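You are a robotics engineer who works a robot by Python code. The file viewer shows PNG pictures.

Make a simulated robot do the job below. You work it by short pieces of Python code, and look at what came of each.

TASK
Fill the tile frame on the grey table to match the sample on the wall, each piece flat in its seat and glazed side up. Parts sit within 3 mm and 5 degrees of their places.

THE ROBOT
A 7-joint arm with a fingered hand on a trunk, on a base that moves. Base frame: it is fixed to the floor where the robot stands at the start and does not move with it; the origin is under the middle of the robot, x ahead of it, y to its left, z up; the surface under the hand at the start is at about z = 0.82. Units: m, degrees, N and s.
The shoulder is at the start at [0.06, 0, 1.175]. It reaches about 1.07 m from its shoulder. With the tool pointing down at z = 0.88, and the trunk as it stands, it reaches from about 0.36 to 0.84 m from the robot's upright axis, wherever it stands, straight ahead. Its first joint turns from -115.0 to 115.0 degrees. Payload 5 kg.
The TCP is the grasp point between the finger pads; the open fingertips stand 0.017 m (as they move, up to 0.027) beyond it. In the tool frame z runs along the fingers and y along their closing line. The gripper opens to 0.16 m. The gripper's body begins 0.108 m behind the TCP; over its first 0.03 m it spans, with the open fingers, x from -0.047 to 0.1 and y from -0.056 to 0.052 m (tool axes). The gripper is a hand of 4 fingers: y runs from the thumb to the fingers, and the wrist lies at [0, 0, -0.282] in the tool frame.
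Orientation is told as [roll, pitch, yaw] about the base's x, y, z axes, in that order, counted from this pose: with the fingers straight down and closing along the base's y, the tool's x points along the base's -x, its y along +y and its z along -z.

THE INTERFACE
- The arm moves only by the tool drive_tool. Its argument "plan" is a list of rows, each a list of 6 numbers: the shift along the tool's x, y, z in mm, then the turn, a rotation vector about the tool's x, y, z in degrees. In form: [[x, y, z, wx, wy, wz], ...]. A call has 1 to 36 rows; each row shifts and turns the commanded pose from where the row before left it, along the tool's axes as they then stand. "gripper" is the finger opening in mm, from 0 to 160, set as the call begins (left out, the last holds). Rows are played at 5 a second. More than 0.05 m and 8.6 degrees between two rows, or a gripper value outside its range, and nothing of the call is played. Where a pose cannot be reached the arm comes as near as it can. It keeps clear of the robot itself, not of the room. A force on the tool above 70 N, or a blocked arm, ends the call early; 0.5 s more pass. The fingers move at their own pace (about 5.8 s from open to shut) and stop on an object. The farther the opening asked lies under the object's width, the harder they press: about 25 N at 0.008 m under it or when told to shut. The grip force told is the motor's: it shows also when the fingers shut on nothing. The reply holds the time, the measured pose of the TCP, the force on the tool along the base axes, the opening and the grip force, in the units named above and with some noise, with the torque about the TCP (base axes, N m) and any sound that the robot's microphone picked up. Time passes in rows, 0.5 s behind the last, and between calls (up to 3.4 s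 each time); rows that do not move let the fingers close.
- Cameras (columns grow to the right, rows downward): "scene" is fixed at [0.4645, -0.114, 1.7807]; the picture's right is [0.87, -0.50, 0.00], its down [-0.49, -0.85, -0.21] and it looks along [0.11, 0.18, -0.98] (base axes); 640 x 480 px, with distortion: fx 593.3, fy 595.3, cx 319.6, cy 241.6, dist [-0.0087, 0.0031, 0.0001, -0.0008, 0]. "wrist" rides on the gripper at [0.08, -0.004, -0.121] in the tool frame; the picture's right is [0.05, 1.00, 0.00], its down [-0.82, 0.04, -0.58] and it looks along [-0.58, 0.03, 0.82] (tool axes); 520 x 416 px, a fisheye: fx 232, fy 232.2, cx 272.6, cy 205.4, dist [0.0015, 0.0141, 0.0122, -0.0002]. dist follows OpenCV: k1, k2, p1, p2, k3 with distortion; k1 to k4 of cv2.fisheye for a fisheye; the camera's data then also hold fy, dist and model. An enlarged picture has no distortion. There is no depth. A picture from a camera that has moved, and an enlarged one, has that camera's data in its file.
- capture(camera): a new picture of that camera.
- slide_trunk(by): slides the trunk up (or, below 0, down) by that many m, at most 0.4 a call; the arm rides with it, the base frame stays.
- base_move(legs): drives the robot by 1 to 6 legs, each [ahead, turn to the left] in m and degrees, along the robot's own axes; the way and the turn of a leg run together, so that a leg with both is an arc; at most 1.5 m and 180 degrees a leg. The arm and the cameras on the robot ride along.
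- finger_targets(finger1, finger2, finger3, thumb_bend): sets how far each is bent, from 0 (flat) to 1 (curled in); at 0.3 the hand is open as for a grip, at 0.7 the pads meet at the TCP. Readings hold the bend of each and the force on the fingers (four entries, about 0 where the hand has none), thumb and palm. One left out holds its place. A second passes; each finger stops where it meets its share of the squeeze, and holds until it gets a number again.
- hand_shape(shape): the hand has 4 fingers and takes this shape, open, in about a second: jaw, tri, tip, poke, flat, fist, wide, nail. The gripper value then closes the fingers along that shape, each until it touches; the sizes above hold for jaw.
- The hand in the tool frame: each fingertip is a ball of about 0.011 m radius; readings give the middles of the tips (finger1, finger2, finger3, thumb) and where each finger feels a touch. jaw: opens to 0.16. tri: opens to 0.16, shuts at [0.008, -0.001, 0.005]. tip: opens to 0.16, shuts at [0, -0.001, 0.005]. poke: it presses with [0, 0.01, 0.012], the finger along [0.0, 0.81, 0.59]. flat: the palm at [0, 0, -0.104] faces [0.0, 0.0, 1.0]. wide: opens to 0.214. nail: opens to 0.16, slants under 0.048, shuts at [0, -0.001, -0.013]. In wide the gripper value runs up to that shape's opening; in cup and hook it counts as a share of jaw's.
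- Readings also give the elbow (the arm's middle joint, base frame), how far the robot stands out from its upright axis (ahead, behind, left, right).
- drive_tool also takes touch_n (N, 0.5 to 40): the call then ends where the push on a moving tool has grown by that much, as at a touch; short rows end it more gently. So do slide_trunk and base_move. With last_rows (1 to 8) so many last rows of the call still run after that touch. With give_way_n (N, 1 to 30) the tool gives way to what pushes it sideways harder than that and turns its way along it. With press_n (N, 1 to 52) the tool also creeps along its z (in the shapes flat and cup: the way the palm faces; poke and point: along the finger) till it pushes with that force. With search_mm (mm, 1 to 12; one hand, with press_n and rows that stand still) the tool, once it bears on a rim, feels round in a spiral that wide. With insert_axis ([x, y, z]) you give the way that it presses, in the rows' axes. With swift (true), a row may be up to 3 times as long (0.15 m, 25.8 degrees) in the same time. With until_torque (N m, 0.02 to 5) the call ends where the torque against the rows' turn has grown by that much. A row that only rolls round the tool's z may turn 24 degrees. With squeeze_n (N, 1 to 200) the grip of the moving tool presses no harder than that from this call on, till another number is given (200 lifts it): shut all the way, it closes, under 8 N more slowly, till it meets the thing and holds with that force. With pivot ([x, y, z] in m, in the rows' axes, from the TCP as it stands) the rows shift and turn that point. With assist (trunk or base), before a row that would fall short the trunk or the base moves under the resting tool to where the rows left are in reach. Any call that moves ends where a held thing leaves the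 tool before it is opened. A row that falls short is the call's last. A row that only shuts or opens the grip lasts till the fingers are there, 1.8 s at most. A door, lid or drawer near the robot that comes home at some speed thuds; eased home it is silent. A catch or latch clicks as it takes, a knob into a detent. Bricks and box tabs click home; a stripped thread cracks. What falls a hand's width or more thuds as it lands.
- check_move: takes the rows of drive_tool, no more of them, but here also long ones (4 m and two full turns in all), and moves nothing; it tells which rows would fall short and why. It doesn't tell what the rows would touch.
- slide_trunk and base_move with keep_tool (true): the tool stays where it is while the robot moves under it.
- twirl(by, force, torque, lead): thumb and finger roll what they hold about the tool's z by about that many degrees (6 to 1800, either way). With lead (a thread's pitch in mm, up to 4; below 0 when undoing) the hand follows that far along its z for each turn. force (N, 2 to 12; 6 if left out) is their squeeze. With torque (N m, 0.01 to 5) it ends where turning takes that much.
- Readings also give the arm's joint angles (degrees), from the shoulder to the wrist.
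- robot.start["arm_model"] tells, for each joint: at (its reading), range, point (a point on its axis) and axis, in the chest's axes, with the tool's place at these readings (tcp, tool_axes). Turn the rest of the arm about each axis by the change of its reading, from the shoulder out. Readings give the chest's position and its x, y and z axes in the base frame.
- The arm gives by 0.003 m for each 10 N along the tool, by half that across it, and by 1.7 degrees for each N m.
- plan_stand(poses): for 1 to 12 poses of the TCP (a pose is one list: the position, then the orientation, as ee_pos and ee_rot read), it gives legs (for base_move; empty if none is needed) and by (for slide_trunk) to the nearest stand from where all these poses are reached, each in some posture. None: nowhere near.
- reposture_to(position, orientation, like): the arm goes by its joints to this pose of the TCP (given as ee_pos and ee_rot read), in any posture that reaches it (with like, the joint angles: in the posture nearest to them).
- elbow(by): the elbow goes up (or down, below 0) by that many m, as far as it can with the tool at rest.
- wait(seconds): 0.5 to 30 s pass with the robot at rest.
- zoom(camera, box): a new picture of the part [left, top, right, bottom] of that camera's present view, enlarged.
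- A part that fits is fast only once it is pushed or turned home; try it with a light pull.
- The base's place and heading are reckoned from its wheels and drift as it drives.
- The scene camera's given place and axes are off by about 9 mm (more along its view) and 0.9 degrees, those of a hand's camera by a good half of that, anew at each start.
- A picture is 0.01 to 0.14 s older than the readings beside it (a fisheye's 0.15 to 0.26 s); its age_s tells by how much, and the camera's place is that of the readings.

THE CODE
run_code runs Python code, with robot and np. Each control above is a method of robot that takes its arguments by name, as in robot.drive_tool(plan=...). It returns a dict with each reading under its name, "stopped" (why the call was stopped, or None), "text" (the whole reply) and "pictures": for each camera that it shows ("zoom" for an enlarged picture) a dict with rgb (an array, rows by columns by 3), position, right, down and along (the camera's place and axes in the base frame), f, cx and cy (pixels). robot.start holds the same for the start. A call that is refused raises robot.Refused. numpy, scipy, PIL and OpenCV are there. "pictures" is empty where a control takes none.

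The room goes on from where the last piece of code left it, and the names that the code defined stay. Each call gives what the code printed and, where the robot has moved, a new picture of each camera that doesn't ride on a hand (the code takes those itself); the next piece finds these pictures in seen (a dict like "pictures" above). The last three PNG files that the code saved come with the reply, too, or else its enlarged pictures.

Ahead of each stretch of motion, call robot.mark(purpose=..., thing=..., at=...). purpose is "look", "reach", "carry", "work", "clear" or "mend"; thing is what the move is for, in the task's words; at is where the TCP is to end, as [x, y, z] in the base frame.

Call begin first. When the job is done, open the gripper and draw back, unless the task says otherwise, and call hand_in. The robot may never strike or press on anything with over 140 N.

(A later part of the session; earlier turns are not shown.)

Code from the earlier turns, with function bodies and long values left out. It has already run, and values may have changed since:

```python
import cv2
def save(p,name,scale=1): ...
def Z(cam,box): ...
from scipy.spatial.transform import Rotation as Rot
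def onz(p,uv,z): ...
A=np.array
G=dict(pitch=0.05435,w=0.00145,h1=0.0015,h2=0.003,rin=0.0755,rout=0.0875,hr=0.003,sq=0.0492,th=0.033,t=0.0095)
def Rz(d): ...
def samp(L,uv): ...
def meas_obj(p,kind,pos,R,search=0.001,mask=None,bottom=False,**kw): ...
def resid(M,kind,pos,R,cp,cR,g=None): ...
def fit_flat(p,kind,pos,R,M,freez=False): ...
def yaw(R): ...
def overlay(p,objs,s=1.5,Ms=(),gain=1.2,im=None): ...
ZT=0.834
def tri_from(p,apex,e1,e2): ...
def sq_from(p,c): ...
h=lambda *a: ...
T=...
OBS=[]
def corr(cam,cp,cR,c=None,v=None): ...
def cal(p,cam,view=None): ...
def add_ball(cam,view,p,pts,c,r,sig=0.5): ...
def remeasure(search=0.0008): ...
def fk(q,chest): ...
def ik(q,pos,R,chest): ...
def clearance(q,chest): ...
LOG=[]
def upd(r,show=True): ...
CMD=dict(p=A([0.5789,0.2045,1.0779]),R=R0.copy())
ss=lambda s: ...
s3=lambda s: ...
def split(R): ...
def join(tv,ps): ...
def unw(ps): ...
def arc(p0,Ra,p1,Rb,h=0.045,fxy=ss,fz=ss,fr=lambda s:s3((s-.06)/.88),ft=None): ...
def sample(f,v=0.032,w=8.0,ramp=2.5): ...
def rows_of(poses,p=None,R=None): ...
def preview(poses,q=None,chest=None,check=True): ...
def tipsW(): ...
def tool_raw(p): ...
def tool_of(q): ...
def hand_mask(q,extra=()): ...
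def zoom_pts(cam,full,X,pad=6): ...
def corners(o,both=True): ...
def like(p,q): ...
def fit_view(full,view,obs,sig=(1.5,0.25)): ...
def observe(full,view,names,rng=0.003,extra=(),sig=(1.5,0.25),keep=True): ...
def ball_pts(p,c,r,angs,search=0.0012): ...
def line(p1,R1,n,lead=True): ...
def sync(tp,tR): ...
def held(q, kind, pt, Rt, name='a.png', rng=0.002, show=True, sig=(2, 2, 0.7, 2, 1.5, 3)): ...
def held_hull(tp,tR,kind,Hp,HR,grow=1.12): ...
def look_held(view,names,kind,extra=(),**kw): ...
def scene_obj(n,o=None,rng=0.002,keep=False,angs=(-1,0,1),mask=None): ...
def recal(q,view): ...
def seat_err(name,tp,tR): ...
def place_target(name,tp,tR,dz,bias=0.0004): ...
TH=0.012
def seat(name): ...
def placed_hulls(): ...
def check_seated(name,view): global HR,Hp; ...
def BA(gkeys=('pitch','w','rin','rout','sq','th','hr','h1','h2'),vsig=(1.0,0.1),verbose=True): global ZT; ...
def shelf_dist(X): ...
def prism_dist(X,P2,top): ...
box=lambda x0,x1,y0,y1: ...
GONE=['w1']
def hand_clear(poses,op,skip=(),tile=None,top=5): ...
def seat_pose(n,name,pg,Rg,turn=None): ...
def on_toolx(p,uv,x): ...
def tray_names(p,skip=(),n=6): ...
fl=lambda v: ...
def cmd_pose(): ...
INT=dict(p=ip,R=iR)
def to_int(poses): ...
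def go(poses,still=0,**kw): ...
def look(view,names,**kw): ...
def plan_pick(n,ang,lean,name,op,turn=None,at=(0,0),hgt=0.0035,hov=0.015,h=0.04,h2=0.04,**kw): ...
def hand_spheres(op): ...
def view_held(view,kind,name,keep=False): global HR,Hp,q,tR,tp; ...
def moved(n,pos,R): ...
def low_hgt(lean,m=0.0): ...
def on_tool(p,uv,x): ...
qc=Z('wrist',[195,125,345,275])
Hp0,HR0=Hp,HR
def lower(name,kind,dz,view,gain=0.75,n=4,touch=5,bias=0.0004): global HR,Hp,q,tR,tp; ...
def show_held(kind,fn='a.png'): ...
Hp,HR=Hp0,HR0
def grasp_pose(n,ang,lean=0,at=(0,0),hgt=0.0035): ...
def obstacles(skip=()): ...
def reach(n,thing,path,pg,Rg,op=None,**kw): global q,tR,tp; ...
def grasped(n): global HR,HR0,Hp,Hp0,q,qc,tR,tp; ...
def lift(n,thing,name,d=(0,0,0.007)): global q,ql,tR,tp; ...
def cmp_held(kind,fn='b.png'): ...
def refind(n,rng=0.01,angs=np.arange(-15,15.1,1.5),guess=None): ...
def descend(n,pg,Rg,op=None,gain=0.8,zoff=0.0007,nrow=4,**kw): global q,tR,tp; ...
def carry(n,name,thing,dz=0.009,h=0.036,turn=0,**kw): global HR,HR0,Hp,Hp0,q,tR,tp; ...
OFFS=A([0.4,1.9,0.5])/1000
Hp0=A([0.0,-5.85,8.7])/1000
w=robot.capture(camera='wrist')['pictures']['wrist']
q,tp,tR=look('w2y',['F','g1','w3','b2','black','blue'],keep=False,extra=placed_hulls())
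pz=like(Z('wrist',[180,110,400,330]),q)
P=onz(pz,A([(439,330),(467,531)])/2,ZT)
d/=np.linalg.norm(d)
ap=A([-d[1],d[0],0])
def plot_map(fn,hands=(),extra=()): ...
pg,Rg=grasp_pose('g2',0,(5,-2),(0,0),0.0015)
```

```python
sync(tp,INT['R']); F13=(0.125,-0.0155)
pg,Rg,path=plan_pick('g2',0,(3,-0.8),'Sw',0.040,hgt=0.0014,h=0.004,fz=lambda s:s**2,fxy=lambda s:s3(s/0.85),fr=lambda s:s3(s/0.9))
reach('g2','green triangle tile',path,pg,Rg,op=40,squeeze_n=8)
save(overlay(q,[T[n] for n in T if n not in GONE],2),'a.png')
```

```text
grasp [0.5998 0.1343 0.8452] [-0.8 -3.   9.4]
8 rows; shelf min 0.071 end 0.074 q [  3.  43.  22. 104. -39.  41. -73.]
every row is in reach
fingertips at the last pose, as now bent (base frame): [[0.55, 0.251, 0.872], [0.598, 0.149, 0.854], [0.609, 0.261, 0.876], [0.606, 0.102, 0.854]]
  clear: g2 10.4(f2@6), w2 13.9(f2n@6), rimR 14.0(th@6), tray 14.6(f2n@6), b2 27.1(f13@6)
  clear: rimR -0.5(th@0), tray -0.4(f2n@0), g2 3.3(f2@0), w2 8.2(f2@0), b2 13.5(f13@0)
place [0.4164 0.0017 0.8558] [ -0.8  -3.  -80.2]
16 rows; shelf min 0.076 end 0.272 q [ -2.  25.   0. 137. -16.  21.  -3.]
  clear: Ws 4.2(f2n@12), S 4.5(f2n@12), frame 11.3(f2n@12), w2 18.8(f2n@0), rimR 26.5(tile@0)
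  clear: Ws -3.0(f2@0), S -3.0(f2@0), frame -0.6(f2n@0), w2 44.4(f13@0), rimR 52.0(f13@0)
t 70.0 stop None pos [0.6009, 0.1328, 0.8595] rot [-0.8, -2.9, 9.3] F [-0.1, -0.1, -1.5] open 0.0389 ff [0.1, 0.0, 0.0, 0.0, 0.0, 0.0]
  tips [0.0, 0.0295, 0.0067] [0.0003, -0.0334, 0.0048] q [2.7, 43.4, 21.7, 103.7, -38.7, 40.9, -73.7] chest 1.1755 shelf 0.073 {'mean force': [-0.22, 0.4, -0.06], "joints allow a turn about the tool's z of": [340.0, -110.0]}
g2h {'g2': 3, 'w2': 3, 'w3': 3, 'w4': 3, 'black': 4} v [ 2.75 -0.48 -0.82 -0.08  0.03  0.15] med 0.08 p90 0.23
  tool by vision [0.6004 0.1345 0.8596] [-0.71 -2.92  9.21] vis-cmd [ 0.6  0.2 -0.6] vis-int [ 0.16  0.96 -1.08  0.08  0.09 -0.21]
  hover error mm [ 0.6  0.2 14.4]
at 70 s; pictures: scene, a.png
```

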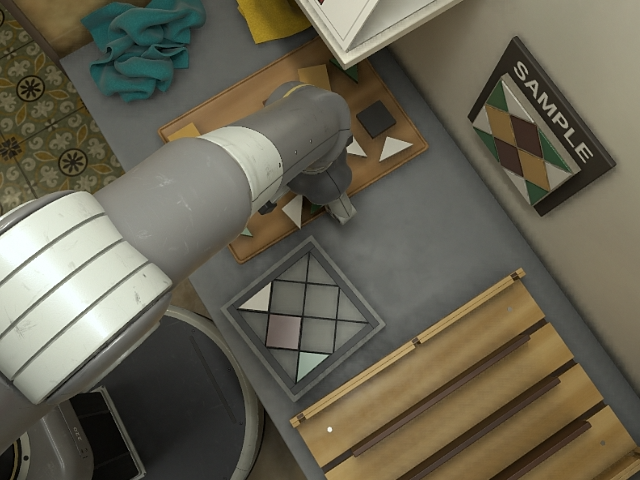

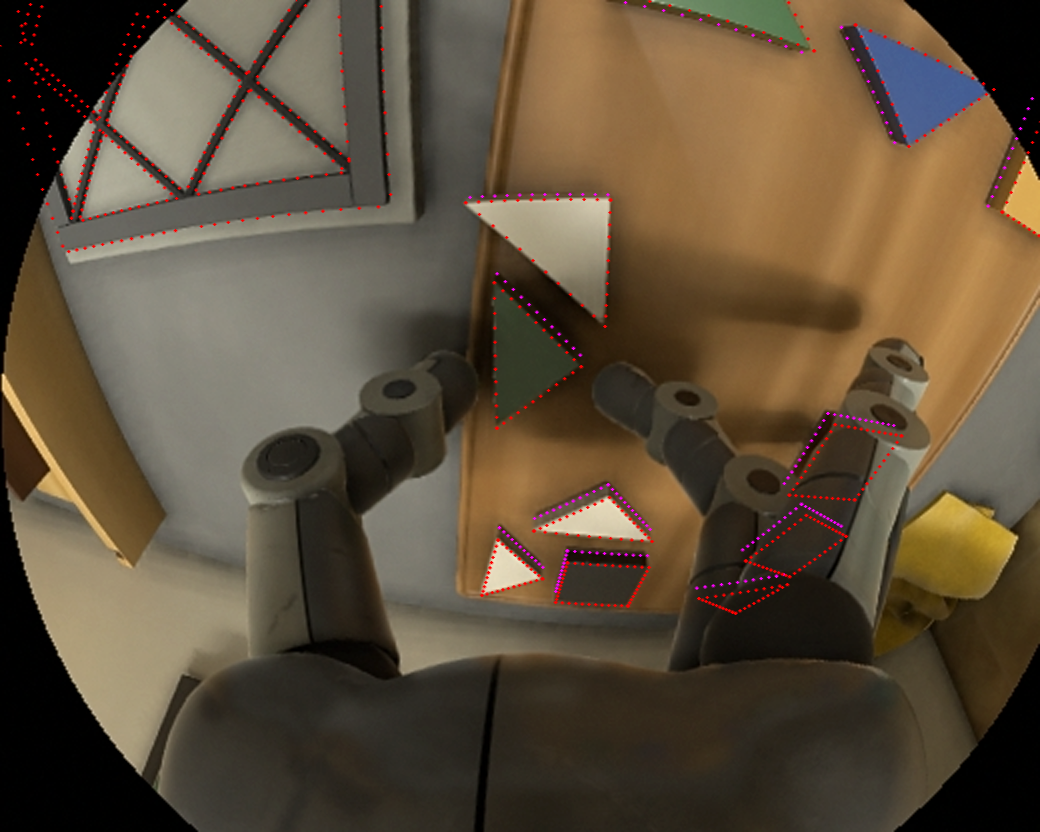

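```python
OBS[:]=[o for o in OBS if o['name']!='w2']
_tn=tray_names; TILTED=['w2']
def tray_names(p,skip=(),n=6): return _tn(p,list(skip)+TILTED,n)
descend('g2',pg,Rg,zoff=-0.0005)
def pinch(n,sq=8,op=None):
    r=go([],still=3,gripper=op if op is not None else (10 if T[n][0]=='T' else 25),squeeze_n=sq); print(r['bend'],r['finger_force']); grasped(n); return r['finger forces']
ff=pinch('g2')
if ff[1]>4 and ff[4]>4: lift('g2','green triangle tile','Sw')
```

```text
t 71.3 stop None pos [0.6008, 0.1328, 0.8464] rot [-0.8, -2.9, 9.4] F [0.2, 0.3, -1.1] open 0.0389 ff [0.0, 0.0, 0.0, 0.0, 0.0, 0.0]
  tips [0.0, 0.0295, 0.0067] [0.0003, -0.0334, 0.0048] q [2.2, 44.9, 21.0, 103.6, -39.0, 39.3, -72.6] chest 1.1755 shelf 0.080 {'mean force': [-0.47, -0.16, 0.07], "joints allow a turn about the tool's z of": [330.0, -110.0]}
g2g {'g2': 3, 'w3': 3, 'w4': 3, 'black': 4} v [ 2.31 -0.36 -1.74 -0.01 -0.05  0.22] med 0.06 p90 0.16
  tool by vision [0.5995 0.1345 0.8464] [-0.74 -2.87  9.25] vis-cmd [-0.4  0.2  1.2] vis-int [-0.29  1.15  0.73  0.04  0.13 -0.17]
  tile in tool [-0.17 -0.85  8.64] apex [-0.14 15.48  8.43] err [ 0.23  0.27 -1.25]
t 72.8 stop None pos [0.6008, 0.1326, 0.8465] rot [-0.8, -2.9, 9.4] F [-0.4, 0.2, -0.9] open 0.029 ff [0.1, 6.8, 0.0, 0.1, 6.1, 0.0]
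  tips [0.0002, 0.0222, 0.0066] [-0.0005, -0.0271, 0.0039] q [2.1, 44.8, 21.0, 103.7, -39.1, 39.3, -72.5] chest 1.1756 shelf 0.080 {'mean force': [-0.1, -0.31, 0.27], 'touch': [None, [-0.0005, 0.0149, 0.0061], None, [0.0, -0.018, 0.0076]], "joints allow a turn about the tool's z of": [330.0, -110.0]}
[0.19, 0.64, 0.18, 0.62] 8.0
g2c {'w3': 3, 'w4': 3, 'black': 4, 'blue': 2, 'F': 17} v [ 2.48 -0.61 -1.24 -0.06 -0.08  0.14] med 0.07 p90 0.16
  tool by vision [0.5997 0.1345 0.8462] [-0.83 -2.94  9.29] vis-cmd [-0.2  0.2  1. ] vis-int [-0.05  1.14  0.49 -0.03  0.06 -0.13]
  held: edges 3 shift [-0.96 -0.43  0.01  0.04 -0.08 -0.25] res [-0.16  0.17  0.26 -0.45 -0.28  0.28] in tool [-0.37 -1.76  8.42]
t 74.3 stop None pos [0.6001, 0.1336, 0.8529] rot [-0.8, -2.9, 9.3] F [0.8, 1.4, 1.6] open 0.0198 ff [0.0, 5.8, 0.0, 0.1, 4.4, 0.1]
  tips [-0.0006, 0.0162, 0.0051] [0.0001, -0.0208, 0.0026] q [2.3, 44.0, 21.3, 103.9, -38.8, 40.0, -72.9] chest 1.1756 shelf 0.077 {'mean force': [0.79, 1.11, 1.6], 'touch': [None, [0.0, 0.0099, 0.0085], None, [-0.0049, -0.0214, 0.017]], "joints allow a turn about the tool's z of": [340.0, -110.0]}
[0.27, 0.68, 0.26, 0.65]
g2l {'w3': 3, 'w4': 3, 'black': 4, 'blue': 3} v [ 1.32 -0.62 -1.25  0.    0.09  0.17] med 0.06 p90 0.17
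  tool by vision [0.5989 0.1352 0.8534] [-0.66 -2.93  9.31] vis-cmd [-0.9  0.7  0.2] vis-int [-0.91  1.81  0.69  0.12  0.09 -0.1 ]
  held: edges 1 shift [-0.24 -0.19  0.11 -0.12 -0.14 -6.55] res [-0.01  0.01] in tool [-0.57 -2.    8.32]
at 74 s; pictures: scene, a.png, b.png
```

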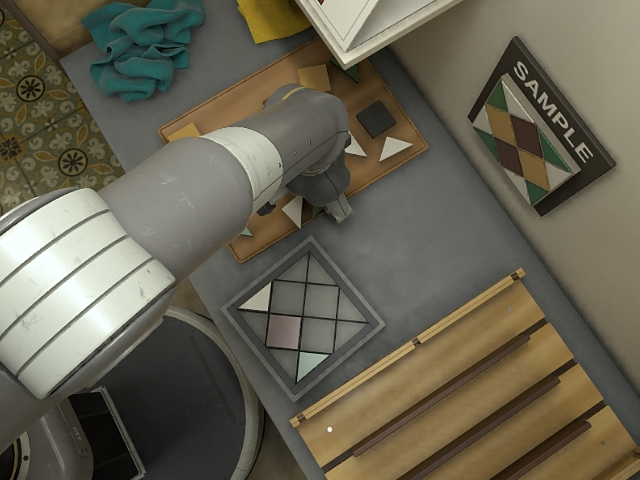

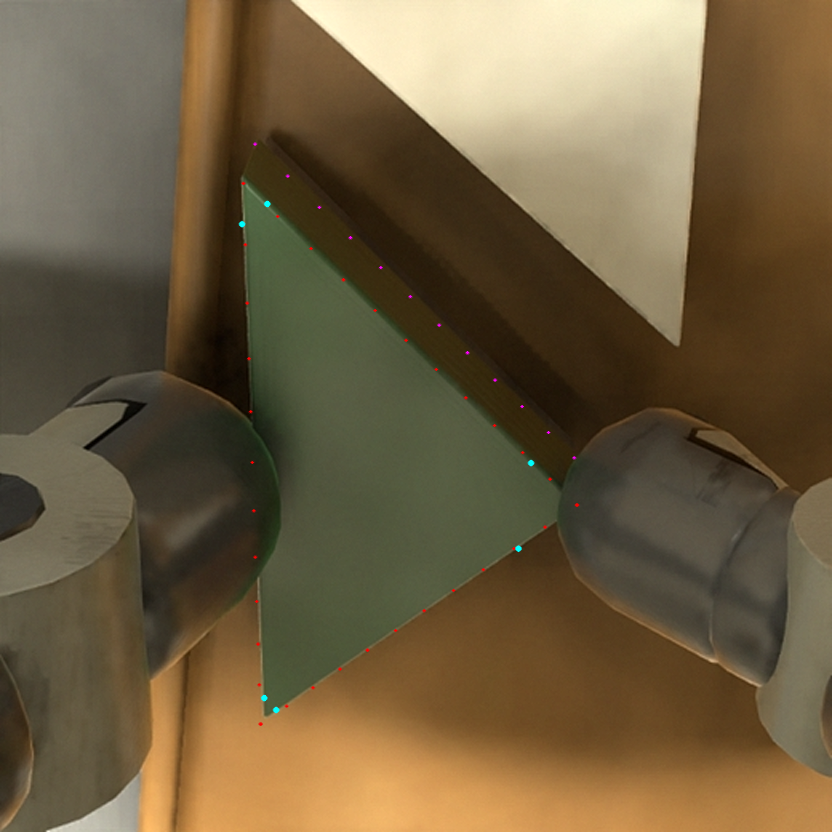

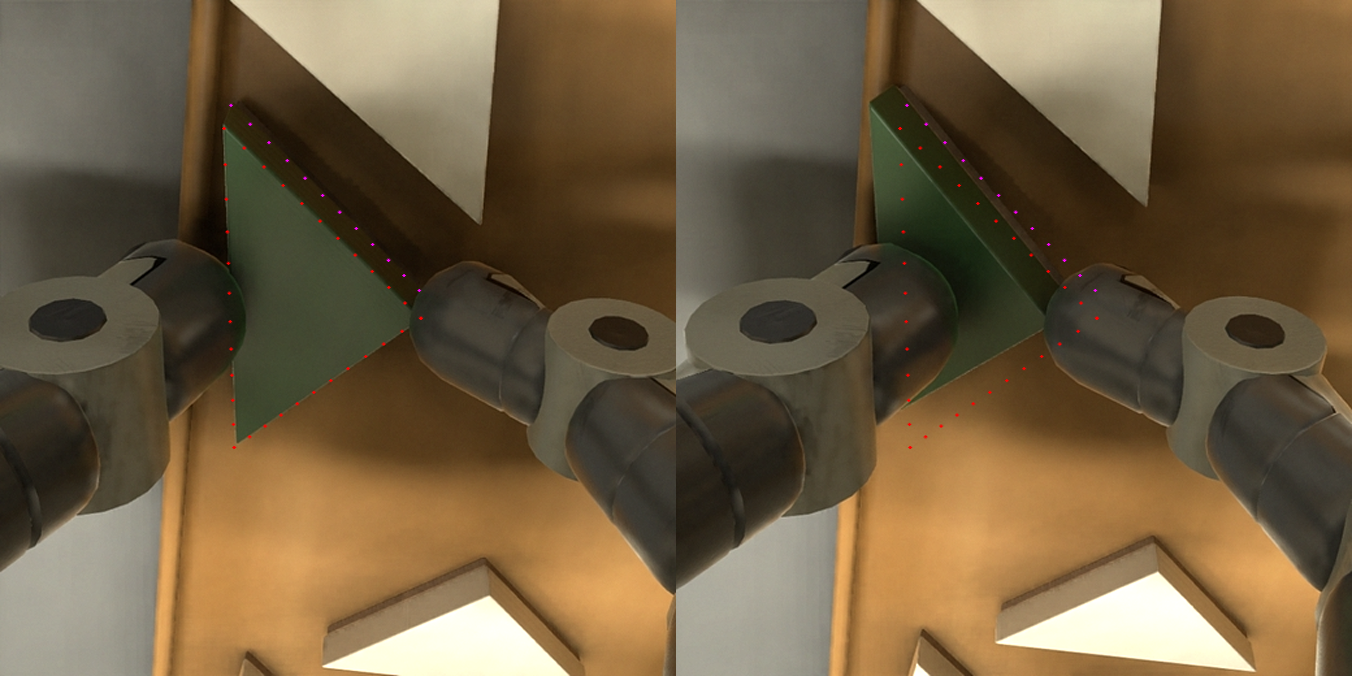

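```python
robot.mark(purpose='mend',thing='green triangle tile',at=fl(pg))
r=go([],still=3,gripper=43)
q,tp,tR=look('g2x',tray_names(T['g2'][1],['g2'])+['F'],keep=False,extra=placed_hulls())
refind('g2'); held(q,'T',tR.T@(T['g2'][1]-tp),tR.T@T['g2'][2],sig=(3,3,2,3,3,5),show=False)
hp,hR=held(q,'T',tR.T@(T['w2'][1]+[0,0,0.002]-tp),tR.T@T['w2'][2],name='b.png',sig=(3,3,1,4,4,5))
plot_map('c.png',[(tp,tR,0.043)])
```

```text
t 76.2 stop None pos [0.599, 0.1331, 0.8516] rot [-0.8, -2.9, 9.3] F [0.1, 0.5, 0.4] open 0.0432 ff [0.0, 0.1, 0.0, 0.0, 0.0, 0.0]
  tips [-0.0002, 0.032, 0.0066] [0.0001, -0.035, 0.0045] q [2.4, 44.1, 21.3, 104.0, -38.9, 39.9, -72.9] chest 1.1755 shelf 0.078 {'mean force': [0.33, 0.51, 0.73], "joints allow a turn about the tool's z of": [340.0, -110.0]}
g2x {'w3': 3, 'w4': 3, 'g1': 1, 'black': 4, 'blue': 3, 'F': 18} v [ 2.27  0.72 -0.42  0.05 -0.12  0.03] med 0.06 p90 0.15
  tool by vision [0.5987 0.1349 0.8526] [-0.78 -2.94  9.3 ] vis-cmd [-1.1  0.3 -0.5] vis-int [-1.12  1.46 -0.04  0.01  0.06 -0.12]
  held: edges 3 shift [ 0.19 -0.24  0.02  0.02 -0.02 -0.15] res [ 0.05  0.    0.06  0.   -0.05  0.12] in tool [-0.11 -3.12 14.89]
g2 now [0.6001 0.1317 0.8378] 99.2
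  held: edges 3 shift [ 0.06  0.44  0.71  0.41 -0.27 -0.02] res [ 0.    0.    0.    0.   -0.    0.01] in tool [ 0.29 -3.07 14.19]
  held: edges 3 shift [ 0.33  0.36 -0.35  2.97  3.09 -0.13] res [ 0.02 -0.03 -0.01  0.01 -0.01  0.  ] in tool [51.37  8.3  10.47]
at 76 s; pictures: scene, a.png, b.png, c.png
```

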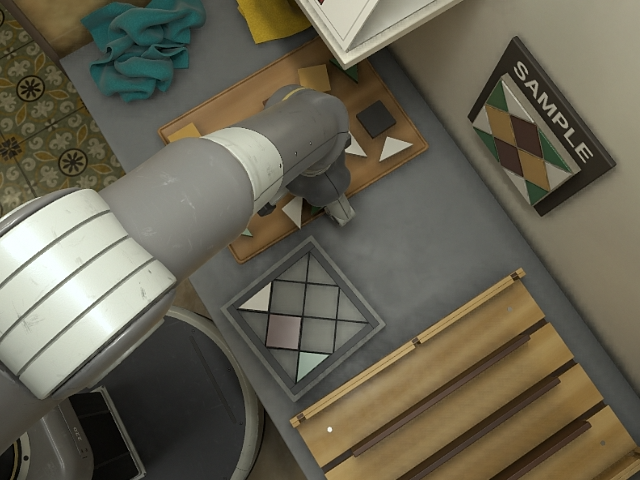

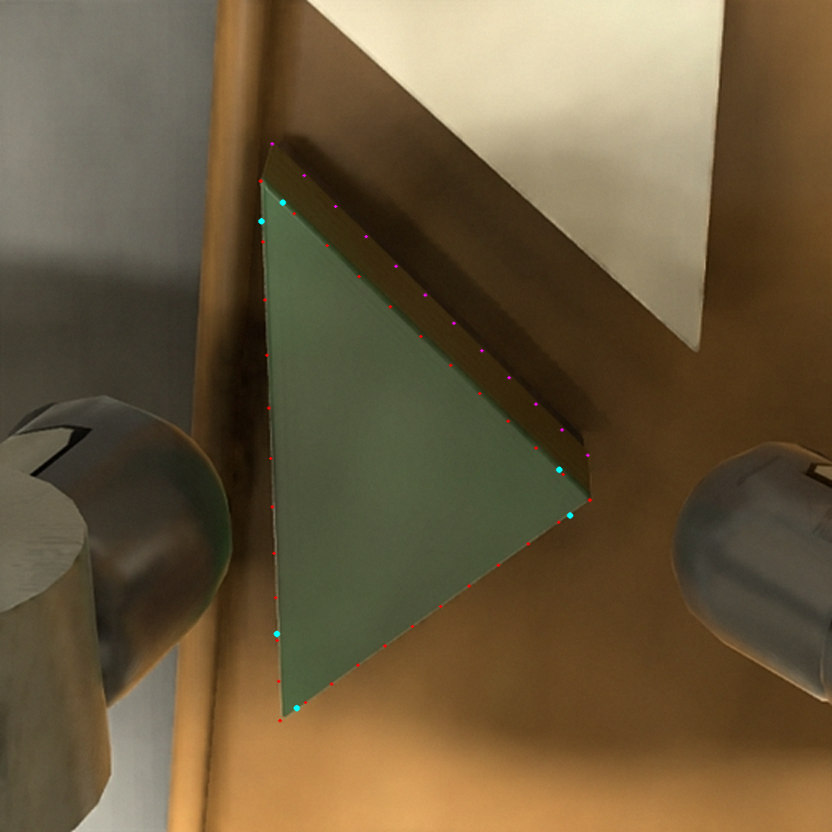

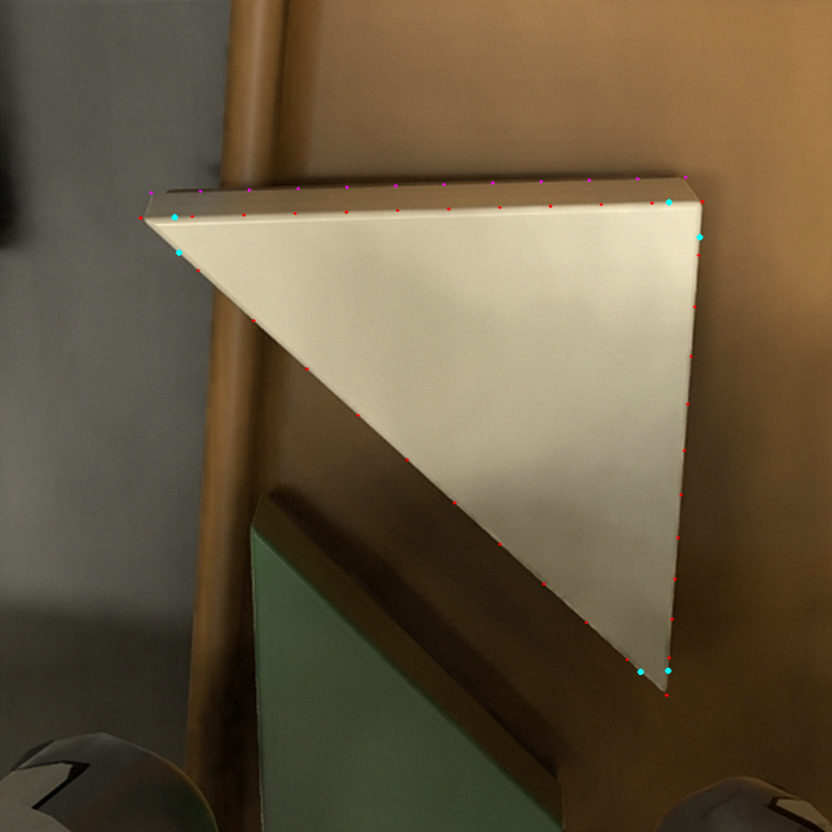

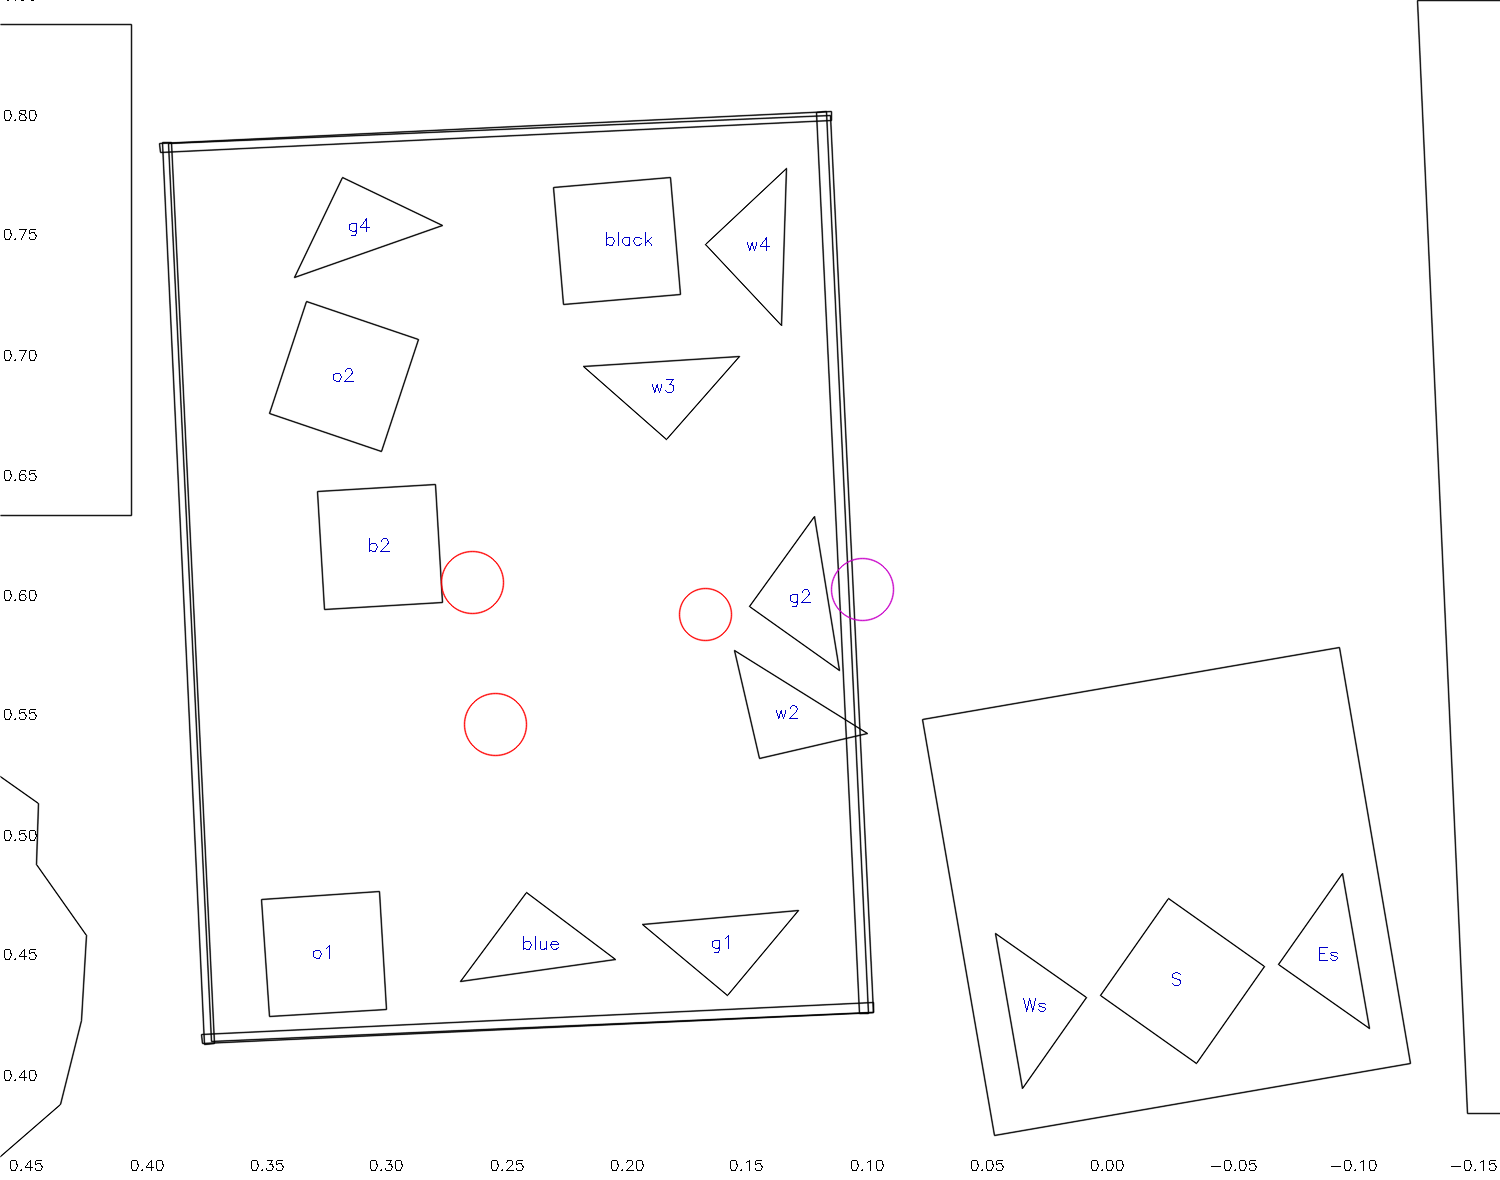

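```python
def floor_z(R,op=0.04):
    return ZT-TH-min((R@A(c))[2] for nm,c,rr in hand_spheres(op) if nm in ('f2n','thn'))
def through(pts,R1,v=0.004,ramp=1.5):
    P=A([CMD['p']]+list(pts)); c=np.r_[0,np.cumsum(np.linalg.norm(np.diff(P,axis=0),axis=1))]; Ra=CMD['R']; rv=Rot.from_matrix(R1@Ra.T).as_rotvec()
    return sample(lambda s:(A([np.interp(s*c[-1],c,P[:,i]) for i in range(3)]),Rot.from_rotvec(rv*s).as_matrix()@Ra),v=v,ramp=ramp)
pg,Rg=grasp_pose('g2',0,(2,0.4),(0,0),0); zf0=floor_z(Rg); print(zf0)
sync([tp[0],tp[1],INT['p'][2]+0.0005],INT['R']); u=T['g2'][2][:,0]
a=A([*(tp[:2]),zf0+0.0043]); b=A([*(pg+u*0.0225)[:2],zf0+0.0043]); c=A([*(pg+u*0.0225)[:2],zf0-0.0003])
path=through([a,b,c],Rg); preview(path,check=False); hand_clear(path,0.043,['g2'])
r=go(path,still=2)
q,tp,tR=look('g2y',tray_names(T['g2'][1],['g2'])+['F'],keep=False,extra=placed_hulls())
refind('g2',guess=(T['g2'][1]+u*0.017,T['g2'][2])); print('apex in tool',(tR.T@(corners(T['g2'])[0]-tp)*1000).round(2))
```

```text
0.8453309250172357
9 rows; shelf min 0.074 end 0.076 q [  1.  46.  22. 102. -38.  41. -73.]
  clear: tray -0.3(thn@8), rimR 0.4(thn@4), w2 9.7(f2@1), b2 11.6(f13@8), frame 47.4(th@0)
t 78.6 stop None pos [0.5962, 0.1517, 0.8455] rot [0.5, -2.0, 9.3] F [-0.2, -0.3, -0.6] open 0.0442 ff [0.1, 0.0, 0.1, 0.1, 0.0, 0.0]
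  tips [-0.0002, 0.032, 0.0066] [-0.0006, -0.0338, 0.0038] q [1.5, 45.6, 22.2, 102.6, -38.1, 40.6, -72.8] chest 1.1755 shelf 0.076 {'mean force': [0.22, 0.01, -0.01], "joints allow a turn about the tool's z of": [330.0, -110.0]}
g2y {'w3': 3, 'w4': 3, 'black': 4, 'blue': 3, 'F': 16} v [ 0.82 -0.7  -1.42 -0.03  0.01 -0.02] med 0.06 p90 0.14
  tool by vision [0.5963 0.1537 0.8458] [ 0.4  -2.07  9.25] vis-cmd [ 0.1 -0.8  0.8] vis-int [-1.02  0.7   1.26  0.01 -0.06  0.03]
  held: edges 3 shift [ 0.31 -0.12 -0.    0.04 -0.05  0.83] res [-0.05  0.04  0.08 -0.13 -0.12  0.09] in tool [-0.78 -5.57  7.99]
g2 now [0.5982 0.1484 0.8378] 100.1
apex in tool [-0.55 10.76  8.09]
at 79 s; pictures: scene, a.png
```

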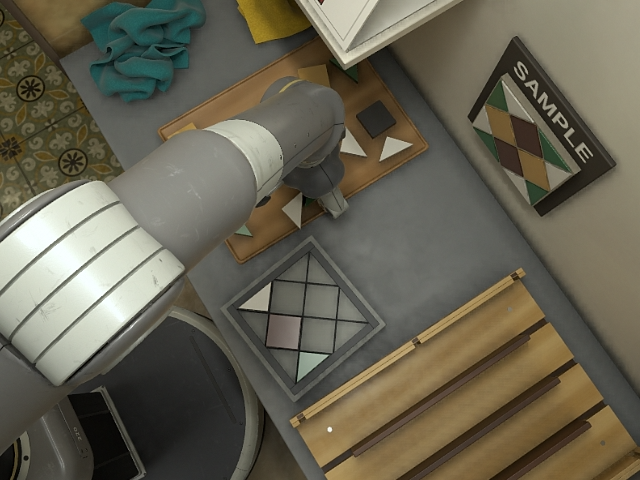

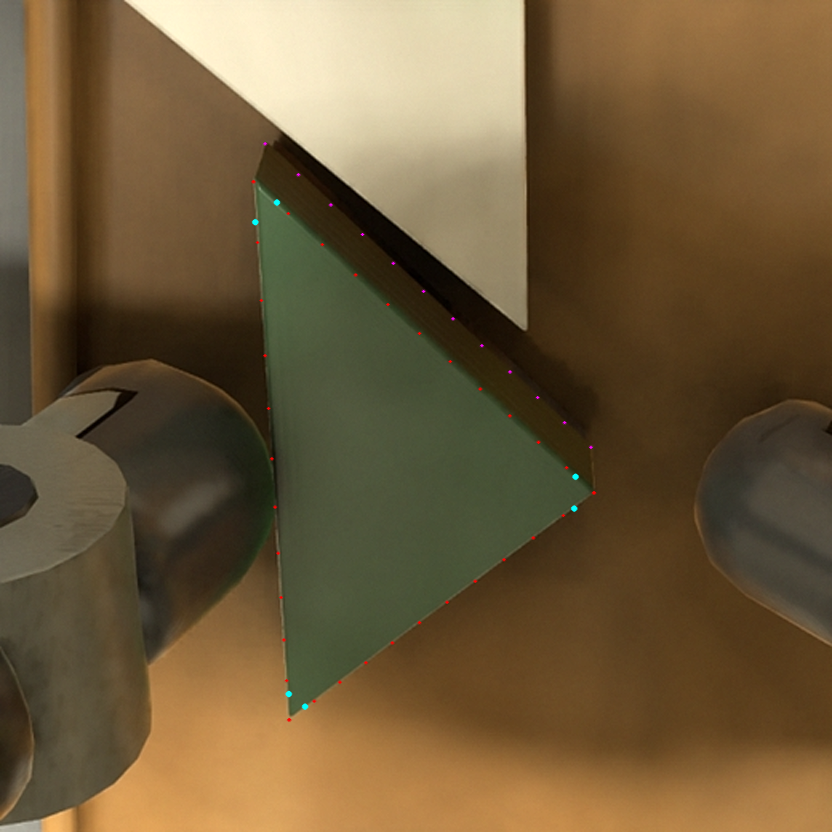

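```python
def settle(maxd=0.003,first=0.0013):
    done=0; step=first
    while done<maxd:
        sync(INT['p'],INT['R']); r=go(line(CMD['p']-[0,0,step],CMD['R'],1),still=2); done+=step; step=0.0006
        if r['finger forces'][4]>0.25 and r.get('touch') and r['touch'][3] and r['touch'][3][2]>0.014: return True
    return False
if settle():
    ff=pinch('g2',5)
    print('thumb dz by vision',Hp[2]-0.0042)
```

```text
t 79.4 stop None pos [0.5963, 0.1517, 0.8446] rot [0.2, -2.1, 9.3] F [-1.4, -0.3, 4.0] open 0.0436 ff [0.0, 0.0, 0.0, 0.0, 3.6, 0.1]
  tips [-0.0002, 0.032, 0.0066] [-0.0006, -0.0338, 0.0038] q [1.3, 45.7, 22.0, 102.5, -38.3, 40.6, -72.6] chest 1.1756 shelf 0.076 {'mean force': [0.06, -0.18, 3.07], 'touch': [None, None, None, [0.0079, -0.0387, 0.0175]], "joints allow a turn about the tool's z of": [330.0, -110.0]}
t 80.9 stop None pos [0.5977, 0.1522, 0.8447] rot [0.1, -2.1, 9.3] F [-0.3, -1.3, 3.3] open 0.0293 ff [0.1, 4.7, 0.0, 0.0, 8.3, 0.0]
  tips [-0.0003, 0.0246, 0.0059] [-0.0006, -0.0283, 0.0039] q [1.3, 45.7, 21.9, 102.5, -38.3, 40.6, -72.6] chest 1.1756 shelf 0.076 {'mean force': [0.16, -1.21, 3.83], 'touch': [None, [-0.0006, 0.016, 0.007], None, [0.0025, -0.0238, 0.0121]], "joints allow a turn about the tool's z of": [330.0, -110.0]}
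[0.17, 0.63, 0.12, 0.62] 4.9
g2c {'w3': 3, 'w4': 3, 'black': 4, 'blue': 3, 'F': 16} v [ 2.33 -0.94 -1.18 -0.05 -0.05 -0.01] med 0.07 p90 0.15
  tool by vision [0.5966 0.153  0.8452] [ 0.17 -2.1   9.26] vis-cmd [-0.6  0.   2. ] vis-int [-0.63  0.    1.97 -0.21 -0.14  0.03]
  held: edges 3 shift [ 3.47 -0.61  0.    0.04 -0.05 -1.45] res [-0.06  0.05  0.09 -0.13 -0.15  0.12] in tool [-1.1  -1.3   7.44]
thumb dz by vision 0.0032408116372544442
at 81 s; pictures: scene, a.png
```

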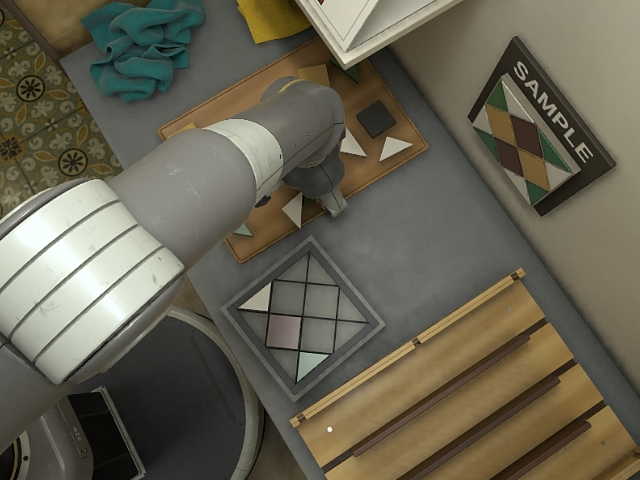

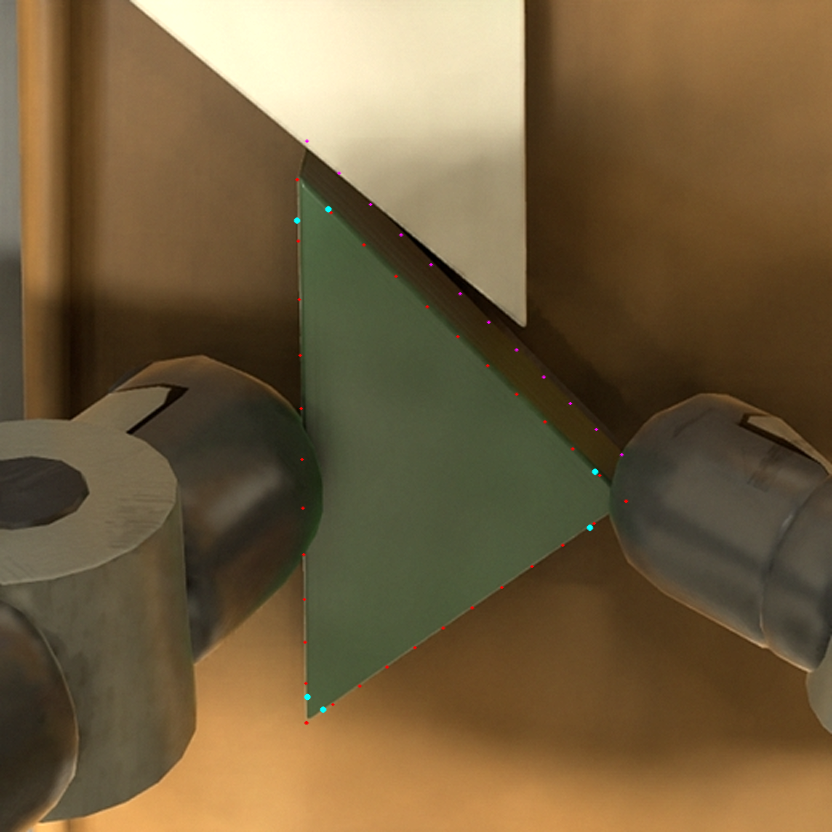

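```python
lift('g2','green triangle tile','Sw',d=(0,0,0.009))
```

```text
t 82.0 stop None pos [0.5961, 0.1535, 0.8518] rot [0.4, -2.1, 9.3] F [0.4, -0.6, -0.9] open 0.0277 ff [0.0, 5.1, 0.1, 0.0, 4.9, 0.0]
  tips [-0.0003, 0.0246, 0.0059] [0.0006, -0.0275, 0.0046] q [1.7, 45.0, 22.5, 102.6, -38.0, 41.3, -73.1] chest 1.1755 shelf 0.072 {'mean force': [-0.26, -0.37, -0.18], 'touch': [None, [-0.0009, 0.016, 0.0072], None, [0.0, -0.017, 0.0083]], "joints allow a turn about the tool's z of": [340.0, -110.0]}
[0.22, 0.63, 0.14, 0.63]
g2l {'w3': 3, 'w4': 3, 'black': 4, 'blue': 3} v [ 1.68  0.01 -0.98  0.06  0.11  0.06] med 0.05 p90 0.16
  tool by vision [0.5963 0.1546 0.852 ] [ 0.51 -2.03  9.29] vis-cmd [-0.3  1.6 -2.2] vis-int [-0.93  1.61 -0.21  0.12 -0.02  0.08]
  held: edges 3 shift [ 0.37  0.13 -0.15  0.69 -1.43  0.1 ] res [-0.02  0.02  0.02 -0.02 -0.02  0.02] in tool [-0.97 -0.93  7.59]
at 82 s; pictures: scene, b.png
```

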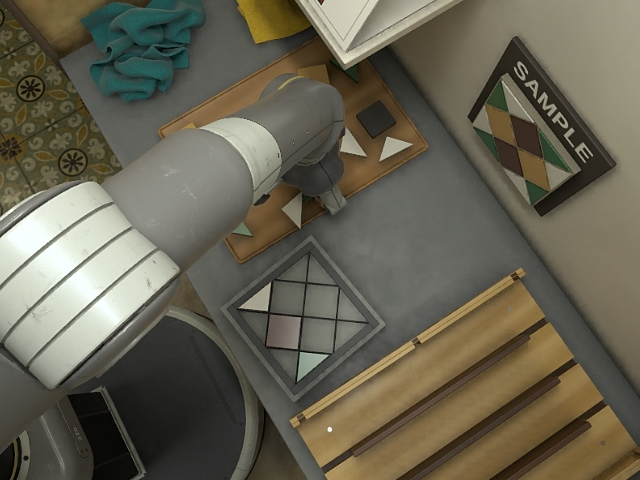

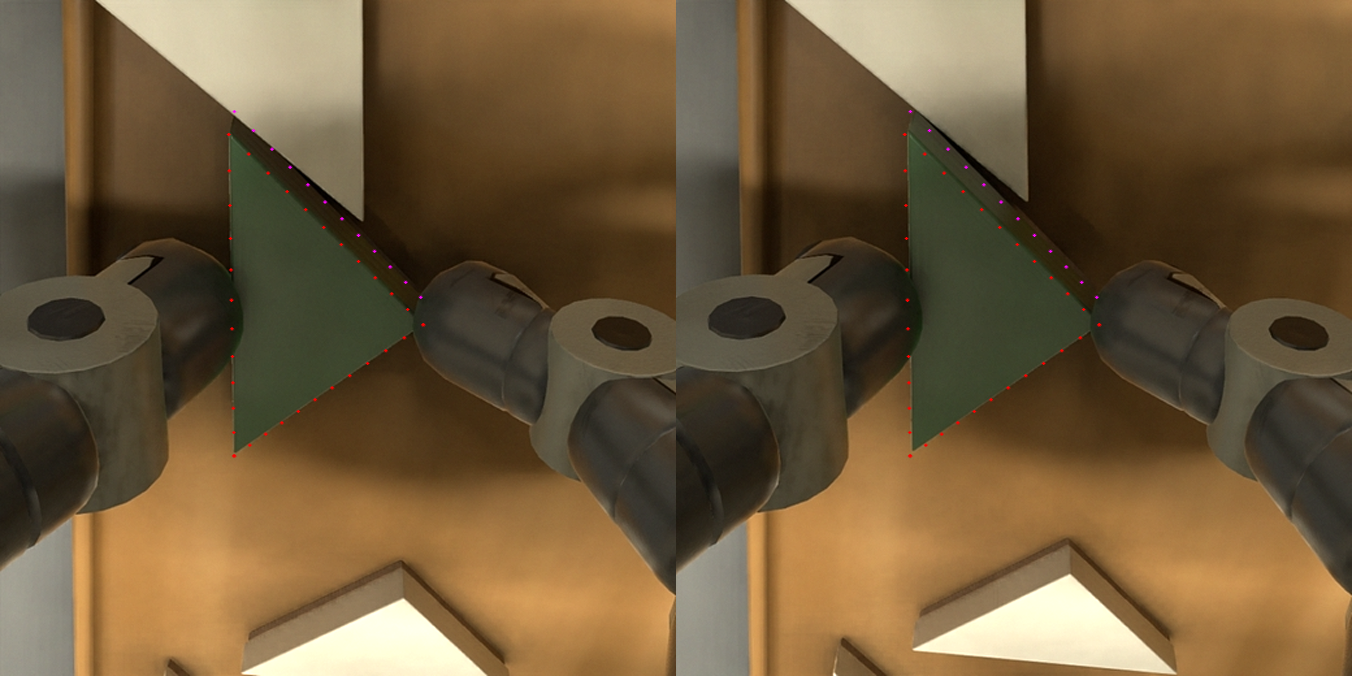

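```python
def carry(n,name,thing,dz=0.009,h=0.026,turn=0,v=0.022,w=6,**kw):
    global Hp,HR,Hp0,HR0,q,tp,tR,qc
    kind=T[n][0]; Hp,HR=Hp0,HR0; qc=Z('wrist',[195,125,345,275])
    if n not in GONE: GONE.append(n)
    sync(INT['p']+OFFS,INT['R']); p1,R1=place_target(name,tp,Rz(turn)@INT['R'],dz)
    path=sample(arc(CMD['p'],CMD['R'],p1,R1,h=h,**kw),v=v,w=w,ramp=3); preview(path,check=False); hand_clear(path[2:],0.032 if kind=='T' else 0.046,[],(kind,Hp,HR))
    txt=robot.check_move(plan=rows_of(path))['text']; assert txt.startswith('every row is in reach'),txt
    robot.mark(purpose='carry',thing=thing,at=fl(p1-[0,0,0.004]))
    r=go(path,still=3); assert not r['stopped']; print(r['bend'],r['fingertips'])
    q,tp,tR=look_held(n+'p',['F'],kind,extra=placed_hulls()); held(q,kind,Hp0,HR0,sig=(1,1,0.3,0.5,0.5,3)); cmp_held(kind); return seat_err(name,tp,tR)
OFFS=A([0.0,1.3,0.4])/1000; F13=(0.1,0.002)
Hp0=A([-1.0,-0.95,7.7])/1000
carry('g2','Sw','green triangle tile',dz=0.013)
```

```text
20 rows; shelf min 0.069 end 0.278 q [ -1.  24.   1. 138. -13.  20.  -6.]
  clear: Ws 2.9(f2n@17), S 4.0(tile@17), frame 8.5(tile@17), w2 13.0(tile@0), rimR 21.0(thn@0)
t 86.7 stop None pos [0.4178, 0.0006, 0.8688] rot [0.1, -2.0, -79.6] F [0.4, -0.1, -1.0] open 0.0272 ff [0.0, 5.1, 0.0, 0.0, 5.0, 0.1]
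  tips [-0.0003, 0.0246, 0.0059] [0.0006, -0.0275, 0.0046] q [-0.8, 24.3, 1.1, 137.6, -13.1, 20.6, -6.4] chest 1.1755 shelf 0.277 {'mean force': [-0.22, -0.11, -0.21], 'touch': [None, [-0.001, 0.0152, 0.0069], None, [0.0003, -0.0164, 0.0087]], "joints allow a turn about the tool's z of": [270.0, -210.0]}
[0.22, 0.63, 0.14, 0.63] [[0.0301, 0.1006, 0.0016], [-0.0003, 0.0246, 0.0059], [-0.03, 0.1088, -0.0022], [0.0006, -0.0275, 0.0046]]
g2p {'F': 20} v [ 0.89 -0.64  0.4  -0.09  0.11  0.13] med 0.04 p90 0.18
  tool by vision [0.4191 0.0032 0.8689] [  0.34  -2.01 -79.53] vis-cmd [ 2.3  0.5 -0.2] vis-int [ 2.27  1.81  0.21 -0.02  0.06  0.03]
  held: edges 3 shift [-0.03  0.74  0.23 -0.08 -0.34 -0.21] res [ 0.03  0.03  0.07  0.01 -0.02  0.08] in tool [-0.27 -0.98  7.44]
  vs seat Sw [ 2.72  0.11 12.81] deg [ 0.14 -0.22  0.03]
at 87 s; pictures: scene, a.png, b.png
```

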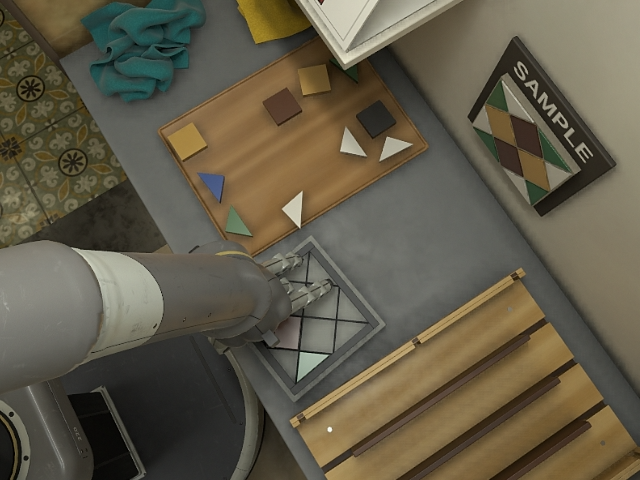

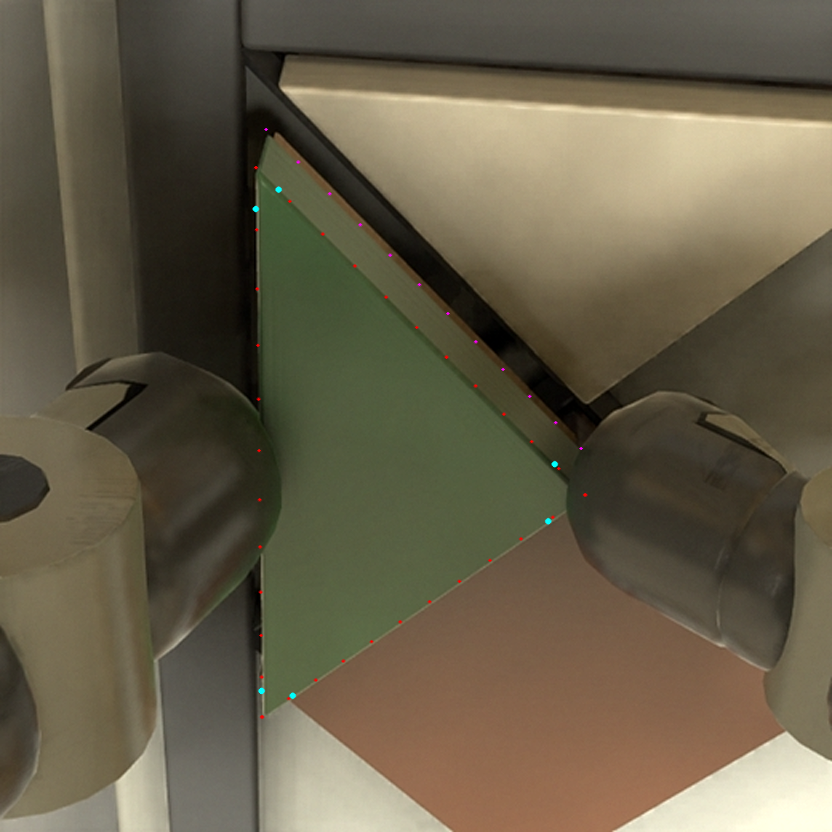

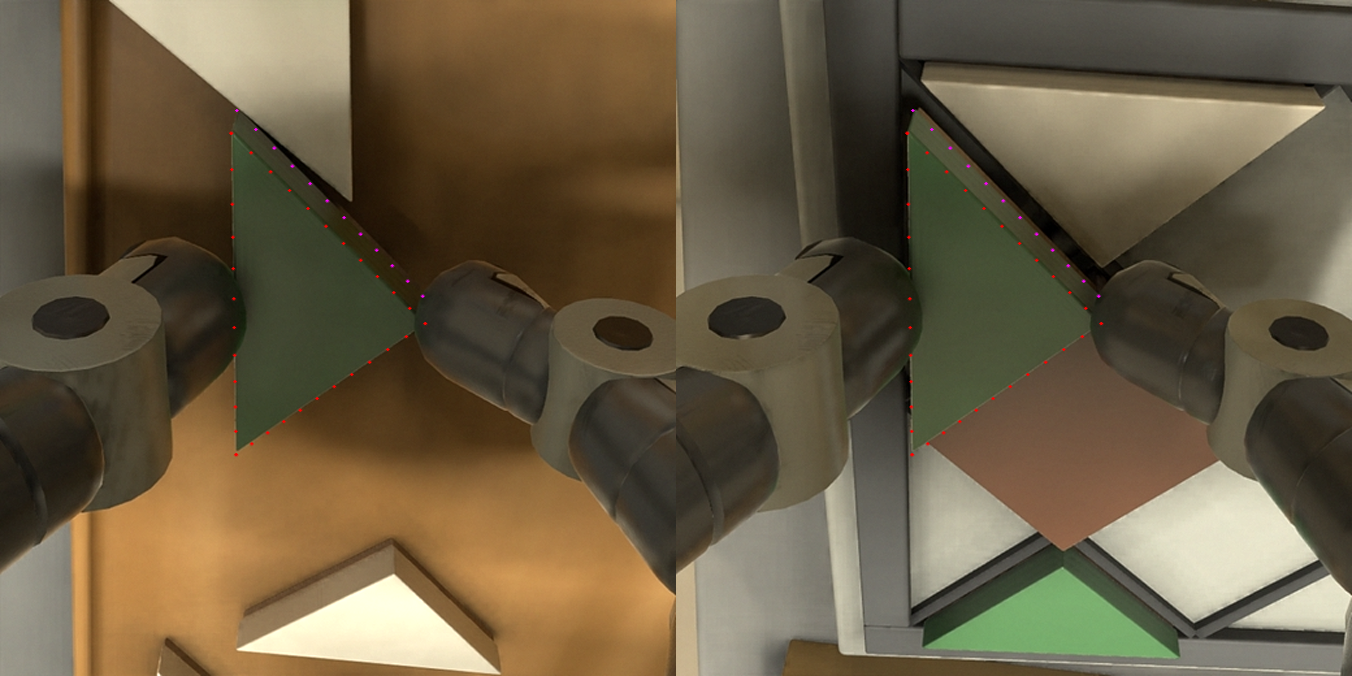

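```python
def lower(name,kind,dz,view,n=4,touch=4,bias=0.0004,tilt=None):
    global Hp,HR,q,tp,tR
    sync(tp,INT['R']); p1,R1=place_target(name,tp,tR,dz,bias); dy=yaw(R1@tR.T); dy=dy-np.sign(dy)*0.2 if abs(dy)>0.5 else 0
    d=(p1-tp)[:2]; L=np.linalg.norm(d); p1[:2]=tp[:2]+d*max(0.6,1-0.0005/L); print('  correction',((p1-tp)*1000).round(2),round(dy,2))
    r=go(line(p1,Rz(dy)@INT['R'],n),still=3,**({'touch_n':touch} if touch else {}))
    q,tp,tR=look_held(view,['F'],kind,extra=placed_hulls(),keep=False); e=seat_err(name,tp,tR); show_held(kind); return e
Hp=Hp0=A([-0.7,-1.0,8.15])/1000; seat_err('Sw',tp,tR)
lower('Sw','T',0.0075,'g2q')
```

```text
vs seat Sw [ 2.67  0.39 12.35] deg [ 0.14 -0.22  0.03]
  correction [-1.7  -0.61 -4.85] 0
t 88.0 stop stopped in row 4: the force on the tool changed by as much as was asked; the commanded pose now lies on the row's line, as far along as the tool got pos [0.4156, -0.0006, 0.8658] rot [0.1, -2.0, -79.6] F [0.3, 0.2, -0.2] open 0.0276 ff [0.0, 5.8, 0.0, 0.0, 5.0, 0.0]
  tips [-0.0003, 0.0246, 0.0059] [0.0006, -0.0275, 0.0046] q [-0.6, 24.5, 1.0, 138.0, -13.0, 19.8, -6.3] chest 1.1755 shelf 0.281 {'touch': [None, [0.0003, 0.0164, 0.0081], None, [0.0011, -0.017, 0.008]], "joints allow a turn about the tool's z of": [270.0, -210.0], 'stopped in row 4': "the force on the tool changed by as much as was asked; the commanded pose now lies on the row's line, as far along as the tool got"}
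g2q {'F': 18} v [ 1.92  0.24 -0.65 -0.2   0.09  0.11] med 0.06 p90 0.15
  tool by vision [0.4166 0.0018 0.8665] [  0.41  -2.06 -79.52] vis-cmd [-0.8 -0.8  2.4] vis-int [ 1.39  0.93  0.86 -0.09 -0.01  0.06]
  vs seat Sw [-0.05 -0.6   9.93] deg [ 0.08 -0.29  0.04]
at 88 s; pictures: scene, a.png
```

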